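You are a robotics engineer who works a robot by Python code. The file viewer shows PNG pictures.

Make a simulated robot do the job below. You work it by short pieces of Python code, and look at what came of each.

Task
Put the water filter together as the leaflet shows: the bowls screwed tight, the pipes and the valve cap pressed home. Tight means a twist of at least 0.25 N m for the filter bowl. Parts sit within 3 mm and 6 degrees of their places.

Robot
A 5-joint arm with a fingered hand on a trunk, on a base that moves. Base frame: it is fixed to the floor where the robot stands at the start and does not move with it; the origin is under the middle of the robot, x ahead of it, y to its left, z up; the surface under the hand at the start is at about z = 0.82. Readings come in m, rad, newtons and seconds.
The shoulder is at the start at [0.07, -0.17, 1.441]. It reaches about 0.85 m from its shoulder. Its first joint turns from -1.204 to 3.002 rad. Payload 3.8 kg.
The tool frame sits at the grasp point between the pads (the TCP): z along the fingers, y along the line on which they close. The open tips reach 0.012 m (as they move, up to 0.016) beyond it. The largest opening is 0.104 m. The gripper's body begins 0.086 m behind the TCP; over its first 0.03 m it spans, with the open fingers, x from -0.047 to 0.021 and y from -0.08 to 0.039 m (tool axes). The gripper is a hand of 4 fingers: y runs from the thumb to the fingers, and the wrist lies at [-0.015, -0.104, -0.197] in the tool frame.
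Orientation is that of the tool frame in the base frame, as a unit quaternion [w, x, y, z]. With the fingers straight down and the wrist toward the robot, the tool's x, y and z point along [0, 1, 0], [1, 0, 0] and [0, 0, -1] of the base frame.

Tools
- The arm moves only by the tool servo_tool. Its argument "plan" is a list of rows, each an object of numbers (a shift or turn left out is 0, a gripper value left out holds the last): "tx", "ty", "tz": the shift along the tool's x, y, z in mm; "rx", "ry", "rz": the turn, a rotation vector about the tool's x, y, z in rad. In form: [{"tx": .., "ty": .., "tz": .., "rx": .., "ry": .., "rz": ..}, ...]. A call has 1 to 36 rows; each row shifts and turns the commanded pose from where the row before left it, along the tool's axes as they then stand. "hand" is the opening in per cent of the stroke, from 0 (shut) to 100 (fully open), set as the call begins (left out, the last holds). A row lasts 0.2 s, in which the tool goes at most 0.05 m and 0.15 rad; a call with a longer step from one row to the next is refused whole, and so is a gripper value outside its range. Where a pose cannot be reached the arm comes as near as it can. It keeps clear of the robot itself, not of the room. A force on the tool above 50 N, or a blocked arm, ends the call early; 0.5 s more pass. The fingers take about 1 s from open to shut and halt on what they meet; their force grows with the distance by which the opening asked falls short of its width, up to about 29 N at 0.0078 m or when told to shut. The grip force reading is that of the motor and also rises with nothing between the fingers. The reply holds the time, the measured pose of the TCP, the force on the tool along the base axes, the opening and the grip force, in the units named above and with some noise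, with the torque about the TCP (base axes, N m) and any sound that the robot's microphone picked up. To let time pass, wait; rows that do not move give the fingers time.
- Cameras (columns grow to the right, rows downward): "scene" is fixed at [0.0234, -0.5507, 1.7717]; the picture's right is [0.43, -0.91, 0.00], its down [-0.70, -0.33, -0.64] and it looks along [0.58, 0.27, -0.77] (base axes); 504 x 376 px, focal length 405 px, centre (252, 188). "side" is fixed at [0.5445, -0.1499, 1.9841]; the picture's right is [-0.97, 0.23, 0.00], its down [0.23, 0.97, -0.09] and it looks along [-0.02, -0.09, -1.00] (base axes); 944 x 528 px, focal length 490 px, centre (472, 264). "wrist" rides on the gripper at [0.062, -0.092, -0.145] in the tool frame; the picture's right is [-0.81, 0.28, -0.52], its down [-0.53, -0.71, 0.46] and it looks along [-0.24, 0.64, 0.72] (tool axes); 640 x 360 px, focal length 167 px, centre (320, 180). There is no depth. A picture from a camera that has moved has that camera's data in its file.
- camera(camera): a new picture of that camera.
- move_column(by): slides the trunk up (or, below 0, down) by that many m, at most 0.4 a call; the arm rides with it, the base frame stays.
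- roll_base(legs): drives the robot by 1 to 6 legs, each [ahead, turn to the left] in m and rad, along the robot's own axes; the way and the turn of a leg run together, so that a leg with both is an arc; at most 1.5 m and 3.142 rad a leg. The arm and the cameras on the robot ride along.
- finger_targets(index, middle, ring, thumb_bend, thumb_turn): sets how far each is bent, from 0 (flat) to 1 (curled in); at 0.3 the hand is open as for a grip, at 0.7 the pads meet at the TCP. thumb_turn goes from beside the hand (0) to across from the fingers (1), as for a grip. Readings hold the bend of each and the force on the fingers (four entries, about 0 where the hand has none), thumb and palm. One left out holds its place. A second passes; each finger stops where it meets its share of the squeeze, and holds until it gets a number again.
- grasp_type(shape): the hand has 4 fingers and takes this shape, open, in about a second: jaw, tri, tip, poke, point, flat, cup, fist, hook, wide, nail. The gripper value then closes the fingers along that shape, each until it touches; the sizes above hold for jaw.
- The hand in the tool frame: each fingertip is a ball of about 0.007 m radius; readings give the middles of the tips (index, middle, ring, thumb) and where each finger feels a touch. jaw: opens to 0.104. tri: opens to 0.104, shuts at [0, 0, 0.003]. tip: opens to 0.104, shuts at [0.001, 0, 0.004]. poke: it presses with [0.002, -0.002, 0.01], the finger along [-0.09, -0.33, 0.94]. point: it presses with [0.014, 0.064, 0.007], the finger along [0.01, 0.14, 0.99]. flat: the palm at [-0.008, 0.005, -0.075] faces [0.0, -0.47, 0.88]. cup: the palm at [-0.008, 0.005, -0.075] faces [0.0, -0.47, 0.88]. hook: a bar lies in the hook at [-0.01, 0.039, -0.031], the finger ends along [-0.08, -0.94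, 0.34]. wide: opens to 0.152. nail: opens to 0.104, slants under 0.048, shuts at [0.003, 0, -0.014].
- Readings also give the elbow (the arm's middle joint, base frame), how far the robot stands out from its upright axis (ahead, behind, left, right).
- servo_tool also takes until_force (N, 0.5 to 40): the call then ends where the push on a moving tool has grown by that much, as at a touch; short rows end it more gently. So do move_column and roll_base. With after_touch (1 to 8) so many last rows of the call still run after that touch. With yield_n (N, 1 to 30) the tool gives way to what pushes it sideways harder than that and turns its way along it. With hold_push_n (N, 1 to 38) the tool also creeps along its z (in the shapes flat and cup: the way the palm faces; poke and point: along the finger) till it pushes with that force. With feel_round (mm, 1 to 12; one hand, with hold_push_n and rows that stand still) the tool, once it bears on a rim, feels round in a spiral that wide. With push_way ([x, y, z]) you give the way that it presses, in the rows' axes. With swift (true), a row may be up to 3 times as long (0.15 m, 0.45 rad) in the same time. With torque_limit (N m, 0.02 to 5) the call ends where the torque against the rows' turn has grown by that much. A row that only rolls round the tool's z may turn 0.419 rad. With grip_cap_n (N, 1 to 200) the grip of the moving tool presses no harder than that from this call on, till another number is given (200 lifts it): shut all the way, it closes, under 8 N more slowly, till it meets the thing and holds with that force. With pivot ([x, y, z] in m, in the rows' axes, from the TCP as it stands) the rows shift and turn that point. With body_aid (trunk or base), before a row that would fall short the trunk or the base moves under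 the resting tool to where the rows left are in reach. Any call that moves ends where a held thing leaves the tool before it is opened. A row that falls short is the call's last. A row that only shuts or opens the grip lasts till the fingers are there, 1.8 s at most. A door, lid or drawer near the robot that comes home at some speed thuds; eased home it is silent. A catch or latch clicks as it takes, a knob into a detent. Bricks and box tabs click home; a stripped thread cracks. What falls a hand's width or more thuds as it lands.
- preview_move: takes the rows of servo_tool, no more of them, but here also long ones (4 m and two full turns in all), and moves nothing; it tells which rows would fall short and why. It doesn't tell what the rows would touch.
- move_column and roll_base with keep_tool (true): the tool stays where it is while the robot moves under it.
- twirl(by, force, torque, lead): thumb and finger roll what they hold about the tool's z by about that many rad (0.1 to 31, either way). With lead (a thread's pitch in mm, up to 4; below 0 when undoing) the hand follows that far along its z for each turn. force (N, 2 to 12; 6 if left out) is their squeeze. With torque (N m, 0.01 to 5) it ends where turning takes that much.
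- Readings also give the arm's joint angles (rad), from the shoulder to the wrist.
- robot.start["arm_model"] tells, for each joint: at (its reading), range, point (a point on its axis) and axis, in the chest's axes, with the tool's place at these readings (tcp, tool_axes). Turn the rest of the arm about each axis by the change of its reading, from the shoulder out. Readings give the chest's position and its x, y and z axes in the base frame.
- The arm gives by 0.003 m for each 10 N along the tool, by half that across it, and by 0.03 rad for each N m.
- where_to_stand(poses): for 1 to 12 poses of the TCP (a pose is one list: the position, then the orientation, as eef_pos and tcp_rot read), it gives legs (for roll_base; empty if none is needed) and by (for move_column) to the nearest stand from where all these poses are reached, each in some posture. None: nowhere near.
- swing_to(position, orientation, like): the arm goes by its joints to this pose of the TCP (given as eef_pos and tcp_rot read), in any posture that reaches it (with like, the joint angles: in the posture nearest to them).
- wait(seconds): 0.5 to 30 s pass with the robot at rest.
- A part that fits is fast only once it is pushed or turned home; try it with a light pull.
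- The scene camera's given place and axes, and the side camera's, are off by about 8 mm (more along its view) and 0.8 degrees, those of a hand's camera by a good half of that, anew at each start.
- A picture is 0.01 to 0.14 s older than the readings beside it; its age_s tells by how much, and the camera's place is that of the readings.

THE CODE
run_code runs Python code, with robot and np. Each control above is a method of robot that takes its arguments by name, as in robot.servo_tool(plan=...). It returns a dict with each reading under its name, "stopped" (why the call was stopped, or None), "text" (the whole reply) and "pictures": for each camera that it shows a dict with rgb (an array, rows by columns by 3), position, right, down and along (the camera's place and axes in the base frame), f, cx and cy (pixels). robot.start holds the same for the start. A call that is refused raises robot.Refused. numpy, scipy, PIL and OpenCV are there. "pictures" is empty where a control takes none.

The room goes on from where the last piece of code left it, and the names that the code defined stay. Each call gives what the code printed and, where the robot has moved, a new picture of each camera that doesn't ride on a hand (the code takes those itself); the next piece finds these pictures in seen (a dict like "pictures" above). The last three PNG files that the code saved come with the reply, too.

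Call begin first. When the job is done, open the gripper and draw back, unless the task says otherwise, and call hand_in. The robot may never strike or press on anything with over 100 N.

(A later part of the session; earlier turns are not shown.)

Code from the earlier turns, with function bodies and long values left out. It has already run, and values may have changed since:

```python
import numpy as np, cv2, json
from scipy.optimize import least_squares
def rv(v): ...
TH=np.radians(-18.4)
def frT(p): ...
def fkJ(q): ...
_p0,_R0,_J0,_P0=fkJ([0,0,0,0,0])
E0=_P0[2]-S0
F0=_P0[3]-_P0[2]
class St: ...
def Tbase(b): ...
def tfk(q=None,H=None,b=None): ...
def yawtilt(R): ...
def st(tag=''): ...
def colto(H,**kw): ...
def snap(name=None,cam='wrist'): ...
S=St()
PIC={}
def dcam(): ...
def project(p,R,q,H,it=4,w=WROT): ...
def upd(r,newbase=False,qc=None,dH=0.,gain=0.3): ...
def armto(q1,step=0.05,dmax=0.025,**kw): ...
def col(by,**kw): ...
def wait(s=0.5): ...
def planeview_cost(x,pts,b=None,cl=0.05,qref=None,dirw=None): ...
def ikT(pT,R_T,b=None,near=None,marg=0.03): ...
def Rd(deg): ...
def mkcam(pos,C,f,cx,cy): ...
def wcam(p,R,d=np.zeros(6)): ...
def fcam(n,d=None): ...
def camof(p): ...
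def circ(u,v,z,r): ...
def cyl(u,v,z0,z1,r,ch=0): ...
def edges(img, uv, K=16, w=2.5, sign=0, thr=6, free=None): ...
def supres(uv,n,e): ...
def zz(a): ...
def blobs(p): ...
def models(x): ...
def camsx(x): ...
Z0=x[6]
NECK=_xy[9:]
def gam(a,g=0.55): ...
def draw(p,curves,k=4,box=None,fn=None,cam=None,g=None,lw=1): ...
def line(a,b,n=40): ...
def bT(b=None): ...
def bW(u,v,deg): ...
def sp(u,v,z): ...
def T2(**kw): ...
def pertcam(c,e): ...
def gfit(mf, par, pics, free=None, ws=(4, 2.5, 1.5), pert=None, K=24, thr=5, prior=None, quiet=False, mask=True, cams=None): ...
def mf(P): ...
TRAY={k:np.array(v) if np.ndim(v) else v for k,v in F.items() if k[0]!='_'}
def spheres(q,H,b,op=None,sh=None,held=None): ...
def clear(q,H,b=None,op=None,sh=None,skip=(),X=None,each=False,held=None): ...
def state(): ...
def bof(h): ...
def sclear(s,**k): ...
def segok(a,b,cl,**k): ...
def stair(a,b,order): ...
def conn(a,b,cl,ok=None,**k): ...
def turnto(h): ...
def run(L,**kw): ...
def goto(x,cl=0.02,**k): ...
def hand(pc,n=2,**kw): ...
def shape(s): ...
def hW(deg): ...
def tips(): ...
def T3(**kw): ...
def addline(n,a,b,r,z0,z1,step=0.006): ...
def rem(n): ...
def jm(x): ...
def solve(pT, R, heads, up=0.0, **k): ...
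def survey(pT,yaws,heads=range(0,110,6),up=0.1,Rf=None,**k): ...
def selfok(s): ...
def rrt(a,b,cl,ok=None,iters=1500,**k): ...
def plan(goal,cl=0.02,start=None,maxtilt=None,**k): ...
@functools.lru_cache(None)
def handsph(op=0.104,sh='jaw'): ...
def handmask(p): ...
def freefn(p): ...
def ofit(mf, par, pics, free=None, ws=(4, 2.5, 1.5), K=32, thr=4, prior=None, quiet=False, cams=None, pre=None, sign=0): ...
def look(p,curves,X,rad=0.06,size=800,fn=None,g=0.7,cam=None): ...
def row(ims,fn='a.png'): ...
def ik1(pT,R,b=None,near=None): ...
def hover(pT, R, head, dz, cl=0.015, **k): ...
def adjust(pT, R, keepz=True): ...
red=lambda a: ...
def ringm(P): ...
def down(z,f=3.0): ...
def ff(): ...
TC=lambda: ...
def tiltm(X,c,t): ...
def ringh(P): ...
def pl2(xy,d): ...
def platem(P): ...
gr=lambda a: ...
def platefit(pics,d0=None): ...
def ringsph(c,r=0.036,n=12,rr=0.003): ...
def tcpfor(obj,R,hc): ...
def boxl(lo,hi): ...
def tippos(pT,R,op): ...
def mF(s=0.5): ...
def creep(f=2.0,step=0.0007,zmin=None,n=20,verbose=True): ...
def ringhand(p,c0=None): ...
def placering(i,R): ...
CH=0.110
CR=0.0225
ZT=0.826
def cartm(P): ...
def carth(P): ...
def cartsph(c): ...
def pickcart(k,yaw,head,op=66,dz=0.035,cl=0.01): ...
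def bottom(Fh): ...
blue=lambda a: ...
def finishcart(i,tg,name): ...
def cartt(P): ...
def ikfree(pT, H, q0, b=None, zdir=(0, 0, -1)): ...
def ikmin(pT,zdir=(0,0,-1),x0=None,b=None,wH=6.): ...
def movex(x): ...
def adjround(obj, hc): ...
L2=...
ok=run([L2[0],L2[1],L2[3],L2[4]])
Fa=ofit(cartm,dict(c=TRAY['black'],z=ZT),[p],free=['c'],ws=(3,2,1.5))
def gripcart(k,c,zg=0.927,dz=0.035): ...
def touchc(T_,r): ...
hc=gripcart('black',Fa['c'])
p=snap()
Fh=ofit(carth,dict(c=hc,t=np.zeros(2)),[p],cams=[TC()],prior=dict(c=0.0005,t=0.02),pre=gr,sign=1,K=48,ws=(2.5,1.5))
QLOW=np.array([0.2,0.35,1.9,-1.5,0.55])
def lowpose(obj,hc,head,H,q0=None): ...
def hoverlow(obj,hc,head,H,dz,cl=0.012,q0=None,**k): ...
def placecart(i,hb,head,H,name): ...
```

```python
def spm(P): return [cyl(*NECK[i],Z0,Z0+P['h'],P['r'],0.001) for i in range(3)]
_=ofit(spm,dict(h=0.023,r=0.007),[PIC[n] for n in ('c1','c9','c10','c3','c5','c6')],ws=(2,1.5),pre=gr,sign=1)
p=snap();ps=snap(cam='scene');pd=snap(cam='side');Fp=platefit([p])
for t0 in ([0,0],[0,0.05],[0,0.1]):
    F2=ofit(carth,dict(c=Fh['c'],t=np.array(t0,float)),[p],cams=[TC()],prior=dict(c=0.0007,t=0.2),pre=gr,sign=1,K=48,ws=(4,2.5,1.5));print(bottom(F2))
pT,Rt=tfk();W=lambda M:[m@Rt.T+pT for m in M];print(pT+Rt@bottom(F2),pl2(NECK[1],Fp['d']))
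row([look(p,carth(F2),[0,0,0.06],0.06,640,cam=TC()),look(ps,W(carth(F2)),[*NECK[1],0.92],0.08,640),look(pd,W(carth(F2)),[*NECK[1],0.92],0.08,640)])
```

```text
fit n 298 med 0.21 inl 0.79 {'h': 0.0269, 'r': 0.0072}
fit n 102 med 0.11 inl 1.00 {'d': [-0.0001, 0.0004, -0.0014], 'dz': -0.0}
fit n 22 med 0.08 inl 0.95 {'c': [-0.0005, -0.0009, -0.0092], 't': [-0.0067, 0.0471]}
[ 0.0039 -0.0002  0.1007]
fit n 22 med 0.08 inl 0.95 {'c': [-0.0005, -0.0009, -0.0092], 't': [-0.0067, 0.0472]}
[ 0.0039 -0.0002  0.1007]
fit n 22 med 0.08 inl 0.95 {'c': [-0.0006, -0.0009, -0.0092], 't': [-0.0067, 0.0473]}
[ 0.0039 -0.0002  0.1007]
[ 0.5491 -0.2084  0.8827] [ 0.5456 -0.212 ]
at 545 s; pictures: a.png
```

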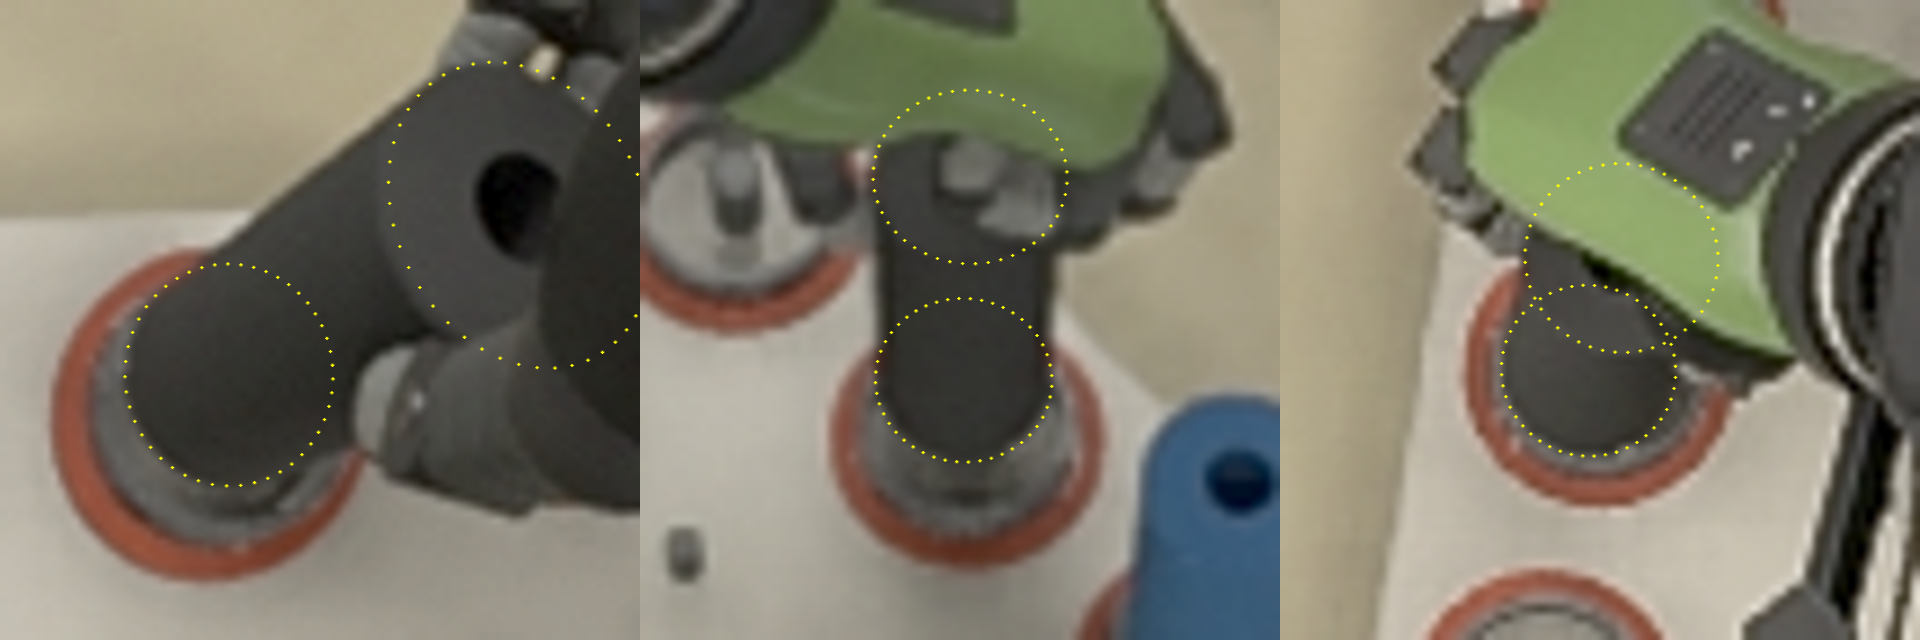

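```python
def ikaxis(obj,hc,ax=(0,0,1.),x0=None,b=None,wH=6.):
    # held point hc at obj, held axis ax straight down; least motion
    b=S.b if b is None else b;Rb,tb=Tbase(b);p=Rb.T@(frT(obj)-tb);x=np.r_[S.q,S.H] if x0 is None else np.array(x0[:6],float);Wi=np.r_[1,1,1,1,1,1/wH];ax=np.array(ax)/np.linalg.norm(ax)
    for _ in range(40):
        pp,RR,J,_P=fkJ(x[:5]);d_=RR@hc;a=RR@ax;e=np.r_[p-pp-d_-[0,0,x[5]],np.cross(a,[0,0,-1.])[:2]]
        A=np.r_[J[:3]+np.cross(J[3:].T,d_).T,J[3:5]]*Wi
        if np.abs(e).max()<1e-6: break
        d=Wi*(A.T@np.linalg.solve(A@A.T+1e-9*np.eye(5),e));x+=d*min(1,0.2/np.abs(d).max())
    assert np.abs(e).max()<1e-4 and jm(x)>0.01,(x,e)
    return x
def adjround(obj,hc,ax=(0,0,1.)): return movex(ikaxis(obj,np.array(hc,float),ax))
def heldpos(hc): pT,Rt=tfk();return pT+Rt@np.array(hc)
def align(target,inhand,z,n=4,tol=0.0004):
    # target(p)->xy in the believed frame; inhand(p)->(point,axis) in the tool frame
    for k in range(n):
        wait();p=snap();c=target(p);hb,ax=inhand(p);e=c-heldpos(hb)[:2];tl=np.degrees(np.arccos(-(tfk()[1]@ax)[2]))
        print('  align err',(e*1000).round(1),'tilt %.1f'%tl,'hb',(hb*1000).round(1))
        if np.linalg.norm(e)<tol and tl<0.6 and abs(heldpos(hb)[2]-z)<0.0015: break
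        if k<n-1: adjround(np.r_[c,z],hb,ax)
    return p,c,hb,ax
def qplate(p): return ofit(platem,dict(d=np.zeros(3),dz=0.0),[p],pre=gr,sign=1,thr=10,ws=(3,2,1.5),K=24,prior=dict(d=0.01,dz=0.0005),quiet=True)
def cartin(c0,t0,pre=gr,sign=1):
    st_={'t':np.array(t0,float)}
    def f(p):
        F2=ofit(carth,dict(c=c0,t=st_['t']),[p],cams=[TC()],prior=dict(c=0.0005,t=0.1),pre=pre,sign=sign,K=48,ws=(3,2,1.5),quiet=True);st_['t']=F2['t'];st_['F']=F2
        return bottom(F2),rv([*F2['t'],0])[:,2]
    f.s=st_;return f
def probe(z1,fmax=1.2,step=0.001,F0=None):
    # step down to TCP height z1; stop where the push grows by fmax
    F0=mF(0.8) if F0 is None else F0
    while tfk()[0][2]>z1+0.0002:
        col(-min(step,tfk()[0][2]-z1));F_=mF()-F0
        if F_[2]>fmax: F_=(F_+mF()-F0)/2
        if F_[2]>fmax: print('  contact at %.4f'%tfk()[0][2],F_.round(1));return False,F_
    return True,F_
col(0.007);ci=cartin(Fh['c'],F2['t'])
p,c,hb,ax=align(lambda p:pl2(NECK[1],qplate(p)['d']),ci,Z0+0.029)
dz=tfk()[0][2]-heldpos(hb)[2]
ok,F_=probe(Z0+0.018+dz,0.8);print(ok,F_)
if ok: row([finishcart(1,np.r_[c,Z0+dz],'cblack')])
```

```text
align err [-2.9 -3.1] tilt 2.6 hb [  3.4  -0.  100.8]
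  align err [0.5 1. ] tilt 0.7 hb [  2.2  -0.2 100.9]
  align err [ 0.1 -0.4] tilt 0.4 hb [  1.5  -0.5 100.9]
  align err [1.3 0.8] tilt 0.3 hb [  1.3  -0.9 100.9]
True [-0.0474  0.0791  0.09  ]
 t=565 T [ 0.5465 -0.2123  0.9641] read [ 0.5462 -0.212   0.9646] yaw -34.8 tilt 1.5 q [ 0.0865  0.4187  2.051  -1.6454  0.7045] H 1.3505 F [-0.4, -0.3, -1.1] open 0.0364 grip 10.1 stop None ['touch: [[0.0072, 0.021, 0.0036], [-0.006, 0.0209, 0.0036], -, [-0.0007, -0.0229, 0.0038]]']
left 0.0027649645169199877 [-0.3445  0.3386 -1.83  ]
  z 0.9641 read 0.9645 F [ 0.1  0.1 -1.4]
  z 0.9631 read 0.9626 F [-0.  -0.2 -1.5]
  z 0.9621 read 0.9625 F [-0.1 -0.  -1.5]
  z 0.9611 read 0.9606 F [-0.1 -0.2 -1.1]
  z 0.9602 read 0.9599 F [ 0.2 -0.2 -1.3]
  z 0.9594 read 0.9597 F [ 0.   0.3 -0.4]
 t=575 T [ 0.5465 -0.2126  1.0094] read [ 0.5459 -0.2114  1.0089] yaw -34.7 tilt 1.5 q [ 0.0863  0.419   2.0513 -1.6457  0.7039] H 1.3957 F [0.9, -0.3, 1.1] open 0.0638 grip 0.0 stop None ['mean force: [-0.34, -0.48, 0.12]']
fit n 48 med 0.18 inl 0.83 {'c': [0.5472, -0.2139], 'z': 0.8552}
fit n 92 med 0.11 inl 1.00 {'d': [0.0001, 0.0003, -0.0004], 'dz': 0.0009}
[ 0.0014 -0.0018]
at 575 s; pictures: scene, side, a.png
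```

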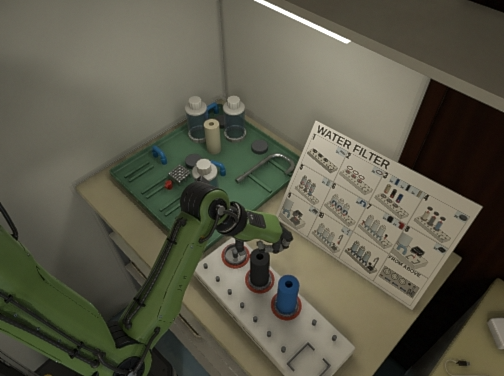

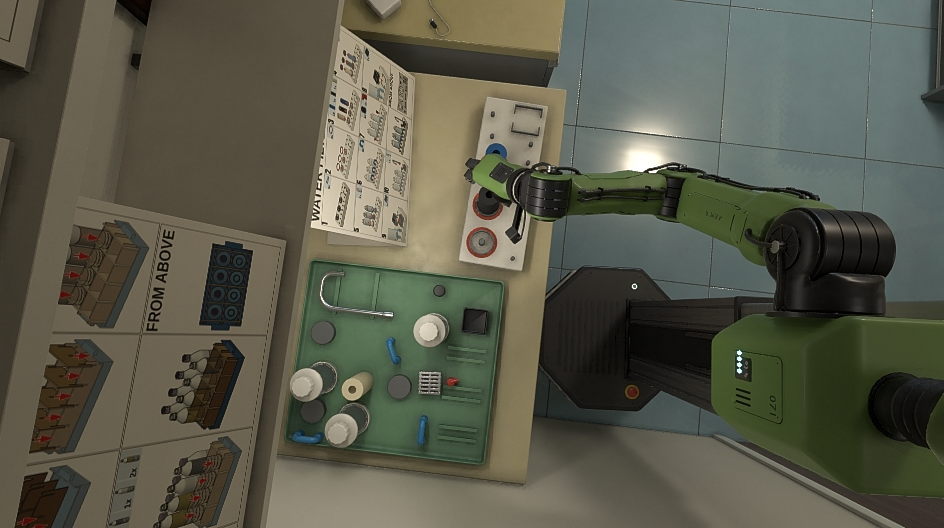

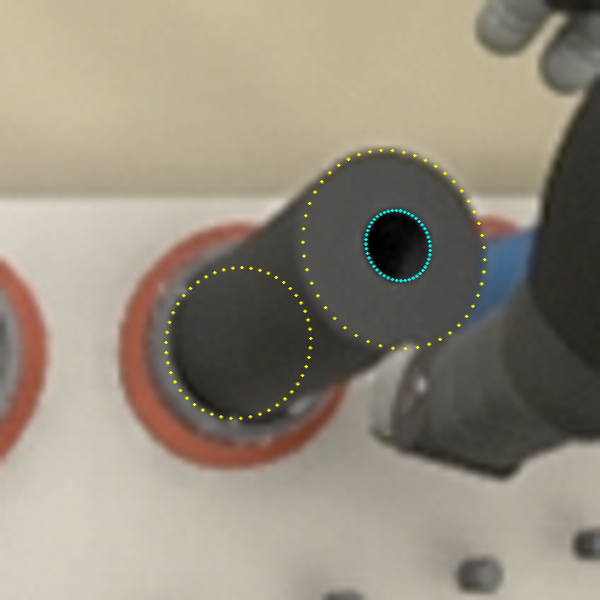

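```python
def lowsurvey(obj,hc,heads,Hs_=(1.3,),**k):
    for h in heads:
        for H in Hs_:
            try: s=lowpose(obj,np.array(hc,float),h,H,np.array([0.5,0.5,1.2,-1.4,0.8]))
            except AssertionError: continue
            print(h,H,s[:5].round(2),np.round(yawtilt(tfk(s[:5],H,bof(s[6]))[1]),1),sclear(s,each=3,**k))
lowsurvey([*TRAY['beige'],0.927],[0,0,0],range(22,62,4),op=0.058,skip=('cbeige',))
```

```text
22 1.3 [ 0.84 -0.01  0.94 -1.13 -0.01] [22.5  0. ] {'bowlB': 0.0024, 'bowlBk': 0.0156, 'bowlC': 0.0193}
26 1.3 [ 0.79  0.07  1.04 -1.18  0.08] [19.5  0. ] {'bowlB': 0.0015, 'bowlBk': 0.0145, 'bowlC': 0.0215}
30 1.3 [ 0.74  0.15  1.12 -1.23  0.18] [16.1  0. ] {'bowlB': 0.0006, 'bowlBk': 0.0136, 'bowlC': 0.024}
34 1.3 [ 0.69  0.22  1.19 -1.27  0.29] [12.3  0. ] {'bowlB': -0.0001, 'bowlBk': 0.013, 'bowlC': 0.0269}
38 1.3 [ 0.64  0.31  1.25 -1.31  0.41] [8. 0.] {'bowlB': -0.0002, 'bowlBk': 0.0129, 'bowlC': 0.0301}
42 1.3 [ 0.59  0.39  1.3  -1.36  0.55] [3. 0.] {'bowlB': 0.0004, 'bowlBk': 0.0137, 'bowlC': 0.0334}
46 1.3 [ 0.54  0.47  1.34 -1.41  0.7 ] [-2.8  0. ] {'bowlB': 0.002, 'bowlBk': 0.0156, 'bowlC': 0.0371}
50 1.3 [ 0.5   0.55  1.36 -1.48  0.87] [-9.8  0. ] {'bowlB': 0.0052, 'bowlBk': 0.0192, 'bowlC': 0.0415}
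54 1.3 [ 0.46  0.63  1.36 -1.56  1.06] [-18.6   0. ] {'bowlB': 0.0075, 'bowlBk': 0.0229, 'bowlC': 0.0414}
58 1.3 [ 0.45  0.69  1.33 -1.66  1.27] [-30.1   0. ] {'bowlB': 0.0106, 'bowlBk': 0.026, 'bowlC': 0.0331}
at 575 s; pictures: none, as the robot has not moved
```

```python
hand(56)
assert hoverlow([*TRAY['beige'],0.927],np.zeros(3),57,1.3,0.06,cl=0.012,q0=np.array([0.45,0.69,1.33,-1.66,1.27]))
wait();st();p=snap();Fa=ofit(cartm,dict(c=TRAY['beige'],z=ZT),[p],free=['c'],ws=(3,2,1.5))
row([look(p,cartm(Fa)+[circ(*TRAY['bowlB'],0.948,0.0336),circ(*TRAY['bowlC'],0.948,0.0336),circ(*TRAY['disc3'],0.841,0.0263),circ(*TRAY['disc1'],0.841,0.0263)],[*Fa['c'],0.89],0.15,900,g=0.6)])
```

```text
t=586 T [0.7973 0.2221 0.9873] read [0.7966 0.2217 0.9874] yaw -30.5 tilt 0.1 q [ 0.4402  0.6911  1.3272 -1.6616  1.2771] H 1.3618 F [-0.2, 0.7, 0.8] open 0.058 grip 0.1 stop None ['mean force: [-0.14, -0.4, -0.05]']
fit n 46 med 0.10 inl 0.96 {'c': [0.7974, 0.2229]}
at 586 s; pictures: scene, side, a.png
```

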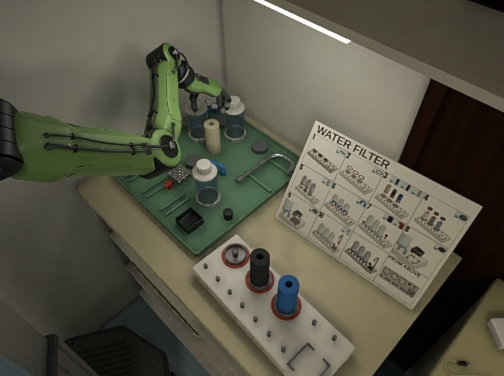

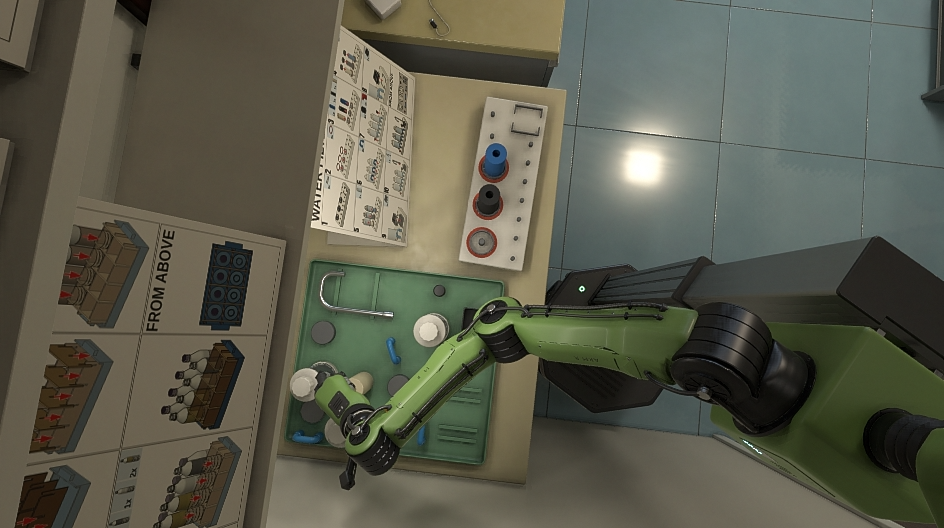

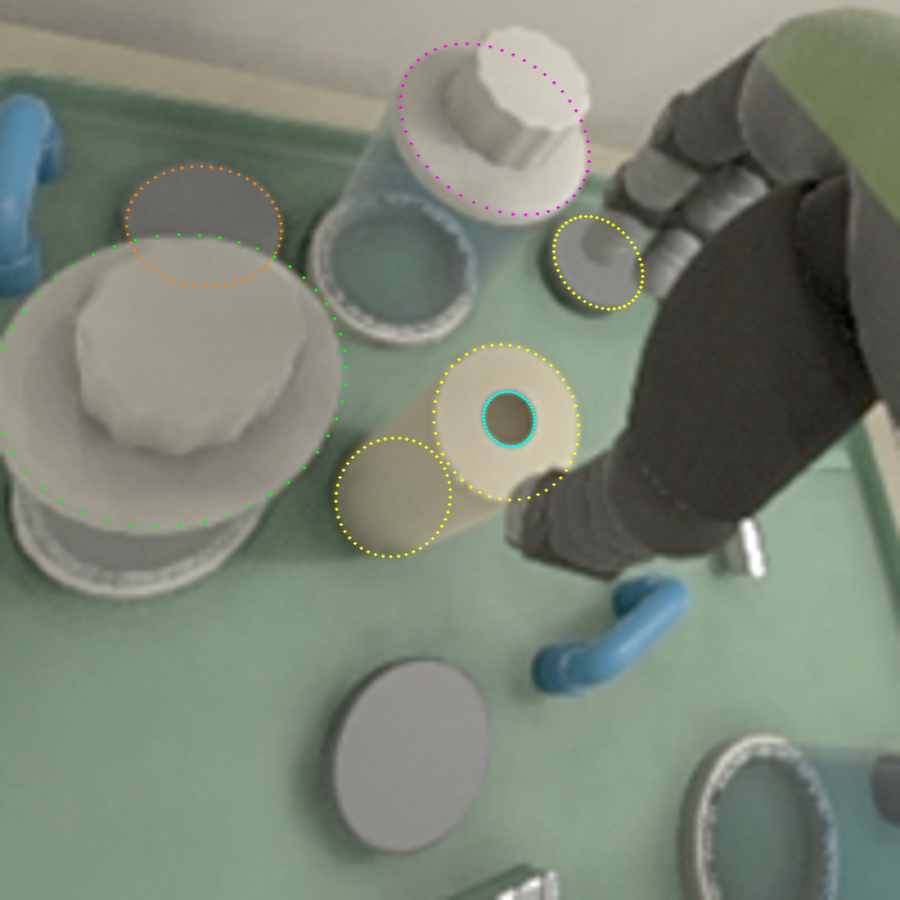

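```python
hc=gripcart('beige',Fa['c']);colto(1.48);wait();p=snap()
Fh=ofit(carth,dict(c=hc,t=np.zeros(2)),[p],cams=[TC()],prior=dict(c=0.0005,t=0.02),K=48,ws=(2.5,1.5));hb=bottom(Fh);print(hb)
im0=look(p,carth(Fh),[0,0,0.04],0.07,600,cam=TC())
assert hoverlow([*NECK[0],Z0],hb,12,1.37,0.05,maxtilt=12)
down(Z0+hb[2]+0.03,4)
ci=cartin(Fh['c'],Fh['t'],pre=None,sign=0)
p,c,hb,ax=align(lambda p:pl2(NECK[0],qplate(p)['d']),ci,Z0+0.029)
row([im0,look(p,carth(ci.s['F']),[0,0,0.06],0.07,600,cam=TC())])
```

```text
t=595 T [0.7974 0.2235 0.927 ] read [0.7972 0.2236 0.9274] yaw -30.4 tilt 0.0 q [ 0.4437  0.6899  1.3267 -1.6619  1.2732] H 1.3006 F [-0.3, -0.7, 0.1] open 0.0399 grip 9.8 stop None ['mean force: [0.07, 0.07, -0.23]', 'touch: [[0.0078, 0.0202, 0.0044], [-0.0067, 0.0223, 0.0041], -, [-0.0009, -0.0229, 0.0031]]']
 t=598 T [0.7975 0.2235 0.967 ] read [0.7966 0.224  0.9675] yaw -30.4 tilt 0.0 q [ 0.4436  0.6897  1.3272 -1.6624  1.2736] H 1.3406 F [-0.9, 0.5, -0.3] open 0.0399 grip 9.5 stop None ['mean force: [0.13, -0.2, -0.41]', 'touch: [[0.0067, 0.0213, 0.0045], [-0.007, 0.0223, 0.0037], -, [-0.0007, -0.0229, 0.003]]']
hc [-0.0003 -0.0002 -0.009 ] [-0.0005  0.0002 -0.009 ]
fit n 23 med 0.15 inl 0.87 {'c': [0.0009, -0.0001, -0.0089], 't': [-0.0109, -0.0052]}
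[0.0004 0.001  0.1011]
  align err [1.9 0.9] tilt 0.7 hb [ -0.9  -0.3 101. ]
  align err [-0.6 -0.3] tilt 0.1 hb [ -1.   -0.3 101. ]
  align err [ 0.1 -0.8] tilt 0.0 hb [ -1.1  -0.3 101. ]
  align err [-0.4  0.6] tilt 0.2 hb [ -1.5  -0.6 101. ]
at 616 s; pictures: scene, side, a.png
```

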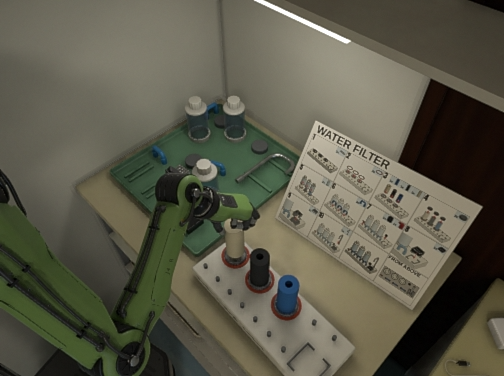

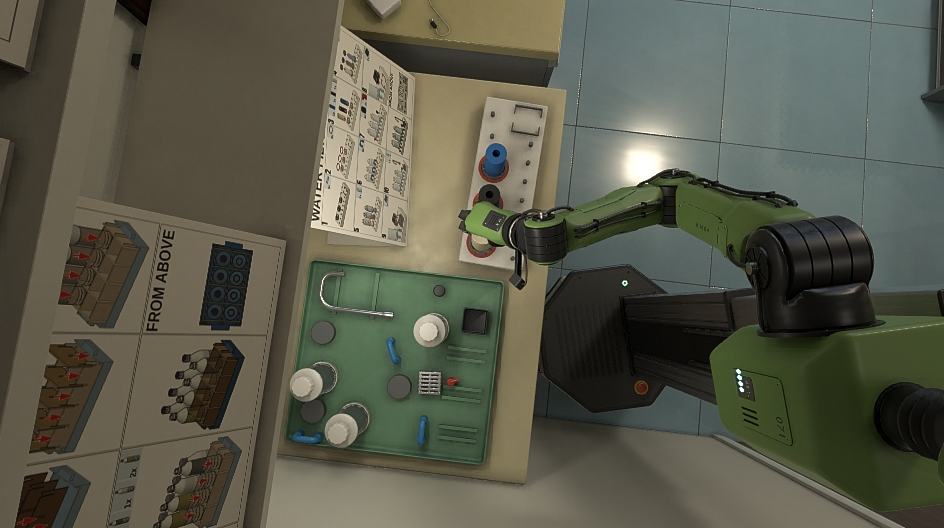

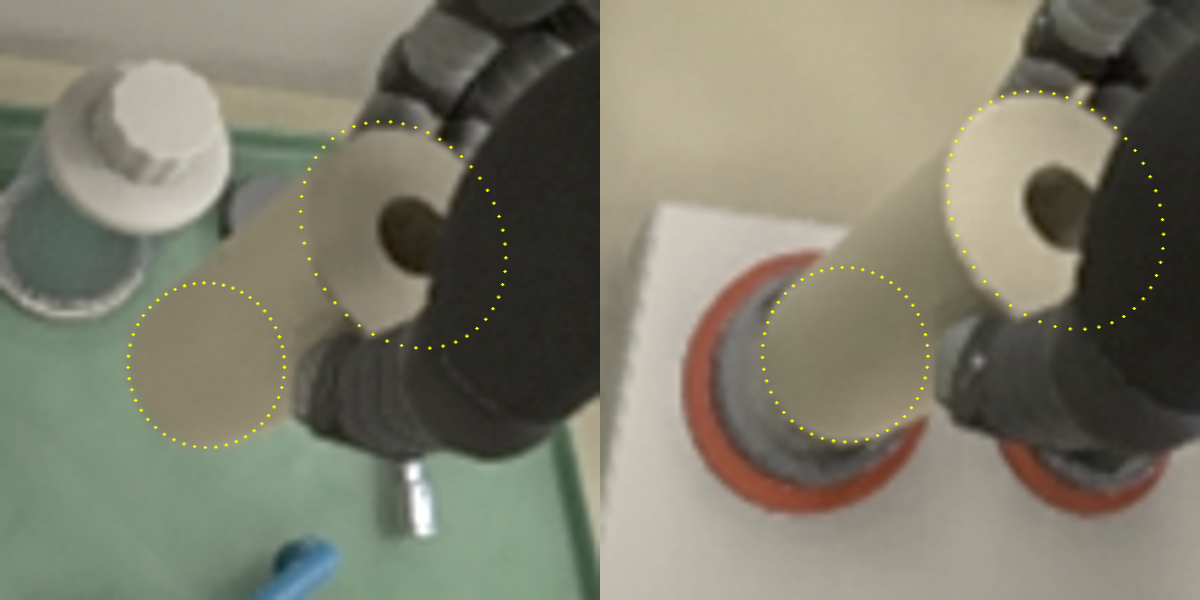

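```python
dz=tfk()[0][2]-heldpos(hb)[2]
ok,F_=probe(Z0+0.019+dz,0.8);print(ok,F_)
if ok: row([finishcart(0,np.r_[c,Z0+dz],'cbeige')])
```

```text
True [-0.0602 -0.1992 -0.63  ]
 t=629 T [ 0.5529 -0.1226  0.9645] read [ 0.5531 -0.1221  0.9644] yaw -25.5 tilt 0.7 q [-0.0819  0.4491  2.1423 -1.5652  0.8185] H 1.3739 F [-0.7, -0.6, -1.2] open 0.0381 grip 7.0 stop None ['touch: [[0.007, 0.0207, 0.0039], [-0.0069, 0.0208, 0.0036], -, [-0.002, -0.0232, 0.0023]]']
left 0.0030133018117384225 [ 0.0378 -0.2404 -0.28  ]
  z 0.9645 read 0.9641 F [ 0.  -0.2 -0.5]
  z 0.9635 read 0.9630 F [ 0.3  0.2 -0.8]
  z 0.9625 read 0.9624 F [-0.3 -0.3 -0.4]
  z 0.9616 read 0.9624 F [-0.1  0.2  1.2]
 t=638 T [ 0.553  -0.1226  1.0115] read [ 0.5534 -0.1234  1.0108] yaw -25.4 tilt 0.7 q [-0.082   0.4492  2.1422 -1.5651  0.8182] H 1.4209 F [-0.2, 0.1, -0.2] open 0.0645 grip 0.0 stop None ['mean force: [-0.37, 0.4, 0.1]']
fit n 47 med 0.14 inl 0.85 {'c': [0.5537, -0.123], 'z': 0.8584}
fit n 80 med 0.10 inl 1.00 {'d': [0.0003, 0.0007, -0.0015], 'dz': 0.001}
[ 0.0007 -0.0008]
at 638 s; pictures: scene, side, a.png
```

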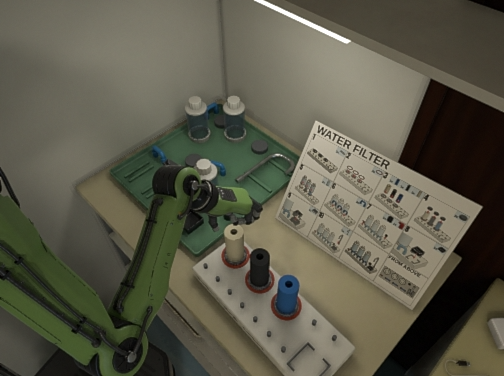

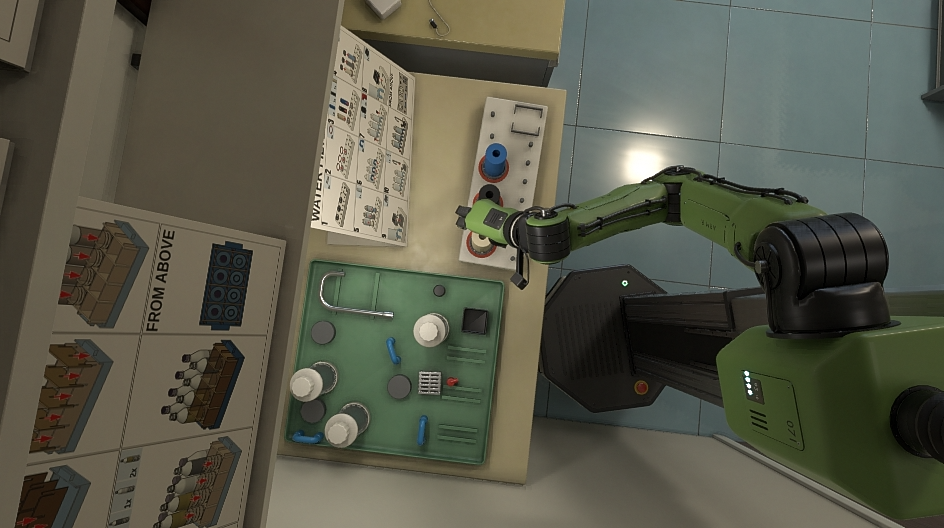

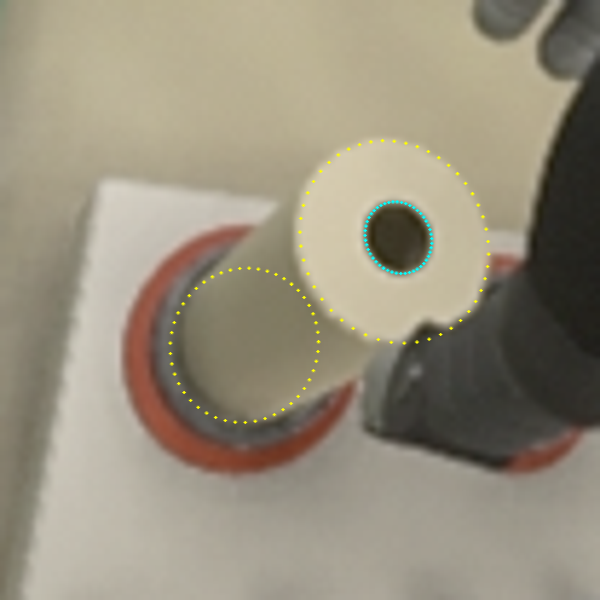

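```python
for k in ('disc2','disc1','disc3'):
    print(k);lowsurvey([*TRAY[k],0.839],[0,0,0],range(18,66,6),Hs_=(1.22,),op=0.064,skip=(k,'floor','table'))
    _=survey([*TRAY[k],0.839],range(30,140,15),heads=range(36,100,6),up=0.15,op=0.064,sh='tri',skip=(k,'floor','table'))
```

```text
disc2
18 1.22 [ 0.6  -0.14  1.34 -1.31 -0.19] [31.1  0. ] {'grid': -0.0046, 'pipe1:4': 0.0206, 'bowlAk': 0.0253}
24 1.22 [ 0.55 -0.02  1.45 -1.35 -0.03] [26.3  0. ] {'grid': -0.0062, 'pipe1:4': 0.0196, 'bowlAk': 0.0286}
30 1.22 [ 0.49  0.1   1.54 -1.39  0.14] [20.9  0. ] {'grid': -0.0079, 'pipe1:4': 0.0187, 'pipe1:3': 0.0287}
36 1.22 [ 0.43  0.22  1.62 -1.44  0.34] [14.8  0. ] {'grid': -0.0093, 'pipe1:4': 0.0181, 'pipe1:3': 0.0277}
42 1.22 [ 0.36  0.35  1.68 -1.5   0.57] [7.5 0. ] {'grid': -0.0104, 'pipe1:4': 0.0165, 'pipe1:3': 0.0256}
48 1.22 [ 0.3   0.48  1.72 -1.59  0.83] [-2.  0.] {'grid': -0.0107, 'pipe1:4': 0.0135, 'pipe1:3': 0.0214}
54 1.22 [ 0.24  0.6   1.73 -1.72  1.14] [-15.7   0. ] {'grid': -0.0068, 'pipe1:4': 0.0079, 'pipe1:3': 0.015}
60 1.22 [ 0.26  0.67  1.63 -1.95  1.56] [-40.5   0. ] {'pipe1:4': 0.0068, 'grid': 0.0115, 'pipe1:3': 0.0142}
Traceback (most recent call last):
  File "code72", line 4, in <module>
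    _=survey([*TRAY[k],0.839],range(30,140,15),heads=range(36,100,6),up=0.15,op=0.064,sh='tri',skip=(k,'floor','table'))
  File "code28", line 28, in survey
    L=solve(pT,(Rf or Rd)(y),heads,up,**k)
  File "code28", line 21, in solve
    for x in ikall(Rb.T@(frT(pT)-tb),Rb.T@RT@R,0.06):
             ~~~~~^^^^^^^^^^^^^^^^^^^^^^^^^^^^^^^^^^
  File "code5", line 27, in ikall
    E=a*E0[0]+zz*E0[2];g=np.linalg.norm(D-E,axis=1)-L2
                         ~~~~~~~~~~~~~~~~~~~~~~~~~~^~~
ValueError: operands could not be broadcast together with shapes (161,) (5,7)
at 638 s; pictures: none, as the robot has not moved
```

```python
L2=np.linalg.norm(_P0[3]-_P0[2]);print(L2,F0,E0)
for k in ('disc2','disc1','disc3'):
    print(k)
    if k!='disc2': lowsurvey([*TRAY[k],0.839],[0,0,0],range(18,66,6),Hs_=(1.18,),op=0.064,skip=(k,'floor','table'))
    _=survey([*TRAY[k],0.839],range(30,140,15),heads=range(36,100,6),up=0.15,op=0.064,sh='tri',skip=(k,'floor','table'))
```

```text
0.28506339645770035 [-0.0296 -0.0002 -0.2835] [ 0.0296 -0.0001 -0.3396]
disc2
30 -0.0047 grid heads 78 78 1 H 1.33-1.33
45 0.0014 grid heads 48 72 5 H 1.17-1.31
60 0.0105 grid heads 42 72 6 H 1.05-1.31
75 0.0102 pipe1:4 heads 42 78 7 H 0.94-1.33
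90 0.0003 pipe1:4 heads 48 84 7 H 1.05-1.33
105 -0.0026 pipe1:4 heads 54 96 8 H 1.10-1.33
120 0.0045 pipe1:4 heads 54 96 8 H 0.80-1.29
135 0.0069 grid heads 54 72 4 H 0.91-1.20
disc1
30 1.18 [ 1.06  0.32  0.55 -1.    0.26] [1.9 0. ] {'rimB': -0.0026, 'bowlAk': 0.0105, 'tap:13': 0.0321}
36 1.18 [ 0.94  0.44  0.73 -1.12  0.43] [-4.8  0. ] {'bowlAk': -0.0019, 'rimB': -0.0016, 'bowlA': 0.0184}
42 1.18 [ 0.85  0.56  0.83 -1.21  0.62] [-12.7   0. ] {'bowlAk': -0.0099, 'rimB': -0.001, 'bowlA': 0.0107}
48 1.18 [ 0.78  0.67  0.87 -1.3   0.83] [-22.4   0. ] {'bowlAk': -0.0134, 'rimB': -0.0002, 'bowlA': 0.0099}
54 1.18 [ 0.73  0.78  0.85 -1.39  1.06] [-34.3   0. ] {'bowlAk': -0.009, 'bowlBk': -0.0029, 'rimB': 0.0022}
60 1.18 [ 0.72  0.87  0.74 -1.47  1.28] [-47.9   0. ] {'bowlBk': -0.01, 'bowlAk': 0.0024, 'rimB': 0.007}
30 -0.0012 rimB heads 42 96 6 H 0.79-1.23
45 0.003 rimB heads 48 84 7 H 0.83-1.19
60 0.0058 tap:12 heads 60 78 4 H 0.93-1.10
disc3
54 1.18 [ 1.03  0.56  0.51 -1.01  0.47] [3.9 0. ] {'bowlCk': -0.014, 'bowlB': -0.0113, 'bowlC': -0.0069}
60 1.18 [ 0.92  0.67  0.62 -1.12  0.67] [-4.9  0. ] {'bowlCk': -0.0202, 'bowlB': -0.0092, 'bowlC': -0.0082}
30 -0.0197 bowlB heads 54 96 8 H 0.84-0.88
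45 -0.0203 bowlBk heads 60 96 6 H 0.86-1.16
60 -0.0227 bowlBk heads 78 84 2 H 0.98-1.04
at 638 s; pictures: none, as the robot has not moved
```

```python
DR=0.0263;DH=0.015
def discm(P): return [cyl(*P['c'],P['z'],P['z']+DH,DR)]
def disch(P):
    c=P['c'];return [tiltm(cyl(c[0],c[1],c[2]-DH,c[2],DR),c-[0,0,DH/2],P['t'])]
def discsph(c): return np.r_[ringsph(c-[0,0,0.007],DR,12,0.007),[[c[0],c[1],c[2]-0.007,0.007]]]
grn=lambda a:(a[...,1]-0.5*(a[...,0]+a[...,2]))*2
def measdisc(k):
    wait();st();p=snap();Fa=ofit(discm,dict(c=TRAY[k],z=ZT),[p],free=['c'],ws=(3,2,1.5));print('moved',Fa['c']-TRAY[k])
    return Fa,look(p,discm(Fa),[*Fa['c'],0.835],0.09,600)
def gripdisc(k,c,R=None,zg=0.8385):
    if R is None: adjround([*c,tfk()[0][2]],[-0.0005,-0.0003,0])
    else: adjust(tcpfor([*c,tfk()[0][2]],R,[-0.0005,-0.0003,0]),R)
    r=down(zg,4);assert not r['stopped']
    hand(0,3,grip_cap_n=8);wait(0.6);st();S.op=0.054
    pT,Rt=tfk();T_=[S.r['touch']]
    col(0.01);T_.append(wait()['touch']);col(0.03);T_.append(wait()['touch']);st();rem(k)
    hc=np.r_[touchc(T_,DR),pT[2]-ZT];print('hc',hc,Rt.T@(np.r_[c,ZT]-pT));S.held=discsph(hc)
    return hc
hand(62);R=Rd(66)
assert hover(np.r_[TRAY['disc2'],0.8385],R,56,0.05,cl=0.012)
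Fa,im=measdisc('disc2');row([im])
assert np.linalg.norm(Fa['c']-TRAY['disc2'])<0.003
```

```text
t=654 T [0.7121 0.2239 0.8885] read [0.7116 0.2241 0.8893] yaw 65.9 tilt 0.0 q [-0.8858  1.976   1.6367  0.0506  1.8361] H 1.2415 F [0.3, -0.5, -0.4] open 0.0646 grip 0.0 stop None ['mean force: [0.29, -0.26, 0.6]']
fit n 25 med 0.33 inl 0.64 {'c': [0.7122, 0.224]}
moved [-0.      0.0006]
at 654 s; pictures: scene, side, a.png
```

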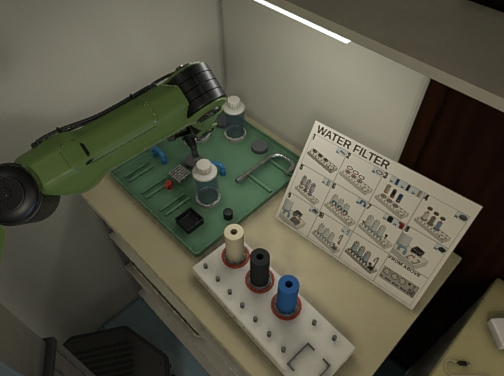

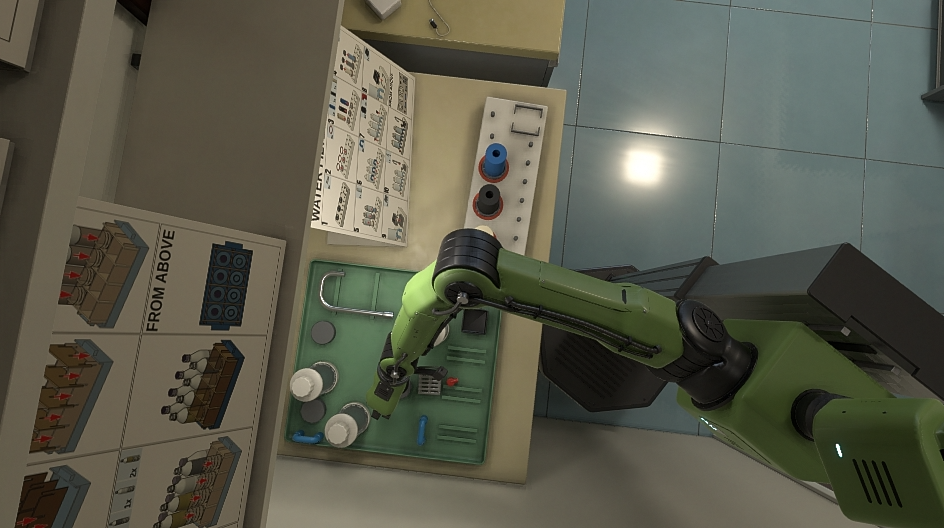

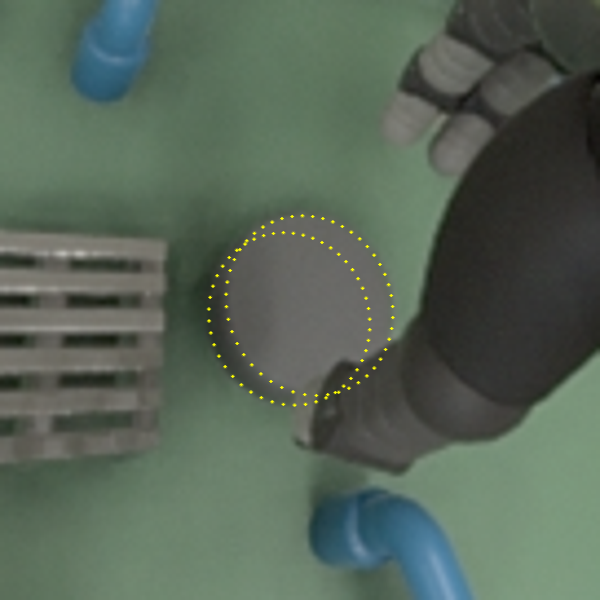

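```python
hc=gripdisc('disc2',Fa['c'],R)
ZC=Z0+0.109
R=Rd(25);tg=tcpfor([*NECK[2],ZC],R,hc)
assert hover(tg,R,8,0.07,cl=0.012,maxtilt=25)
wait();st();pa=snap();Fp=qplate(pa);print(Fp['d'],Fp['dz'])
ps=snap(cam='scene');pd=snap(cam='side')
def carts(P): return sum([[cyl(*P['c%d'%i],Z0,P['z'],CR),circ(*P['c%d'%i],P['z'],0.008)] for i in range(3)],[])
Fc=ofit(carts,dict(z=ZC,**{'c%d'%i:NECK[i] for i in range(3)}),[pa],ws=(2.5,1.5),prior={'c%d'%i:0.002 for i in range(3)})
for i in range(3): print(Fc['c%d'%i]-pl2(NECK[i],Fp['d']))
Fh=ofit(disch,dict(c=hc,t=np.zeros(2)),[pa],cams=[TC()],prior=dict(c=0.001,t=0.02),K=48,ws=(2.5,1.5))
pT,Rt=tfk()
row([look(pa,carts(Fc)+[disch(Fh)[0]@Rt.T+pT],[*NECK[2],0.97],0.09,900),look(ps,[],[*NECK[2],1.0],0.09,600)[:, :].repeat(1,0) if False else cv2.resize(look(ps,[],[*NECK[2],1.0],0.09,600),(900,900))])
```

```text
t=661 T [0.7112 0.224  0.8385] read [0.7109 0.2228 0.8385] yaw 66.1 tilt 0.0 q [-0.8857  1.9777  1.6372  0.0527  1.835 ] H 1.1913 F [0.0, -0.3, -0.5] open 0.0468 grip 7.6 stop None ['mean force: [-0.16, 0.15, 0.21]', 'touch: [[0.0077, 0.0248, 0.0035], [-0.0075, 0.0254, 0.0048], -, [-0.001, -0.0282, 0.0033]]']
 t=664 T [0.7113 0.2239 0.8785] read [0.7099 0.2238 0.8782] yaw 66.1 tilt 0.0 q [-0.8855  1.9773  1.6372  0.0531  1.8346] H 1.2313 F [-0.2, 0.0, 0.0] open 0.0468 grip 8.0 stop None ['mean force: [-0.18, -0.44, 0.17]', 'touch: [[0.0077, 0.0248, 0.0035], [-0.007, 0.0251, 0.0035], -, [-0.0002, -0.0282, 0.0034]]']
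hc [-0.0004 -0.001   0.0125] [-0.0009  0.0004  0.0125]
 t=673 T [ 0.5394 -0.3015  1.0518] read [ 0.5395 -0.3022  1.0518] yaw 25.0 tilt 0.0 q [-0.9059  1.7896  1.6885  0.0646  1.5525] H 1.4514 F [0.2, -1.2, -0.9] open 0.0467 grip 8.1 stop None ['mean force: [0.04, -0.48, -0.01]', 'touch: [[0.0084, 0.0248, 0.0044], [-0.0079, 0.0251, 0.004], -, [0.0, -0.0284, 0.0025]]']
[-0.0006  0.0003 -0.0002] 0.00010618825762251034
fit n 138 med 0.18 inl 0.87 {'z': 0.969, 'c0': [0.5524, -0.122], 'c1': [0.5454, -0.2109], 'c2': [0.5391, -0.3008]}
[0.0006 0.0005]
[0.0004 0.0011]
[0.0007 0.0009]
fit n 17 med 0.09 inl 0.94 {'c': [-0.0003, -0.0018, 0.0128], 't': [-0.0008, -0.0031]}
at 673 s; pictures: scene, side, a.png
```

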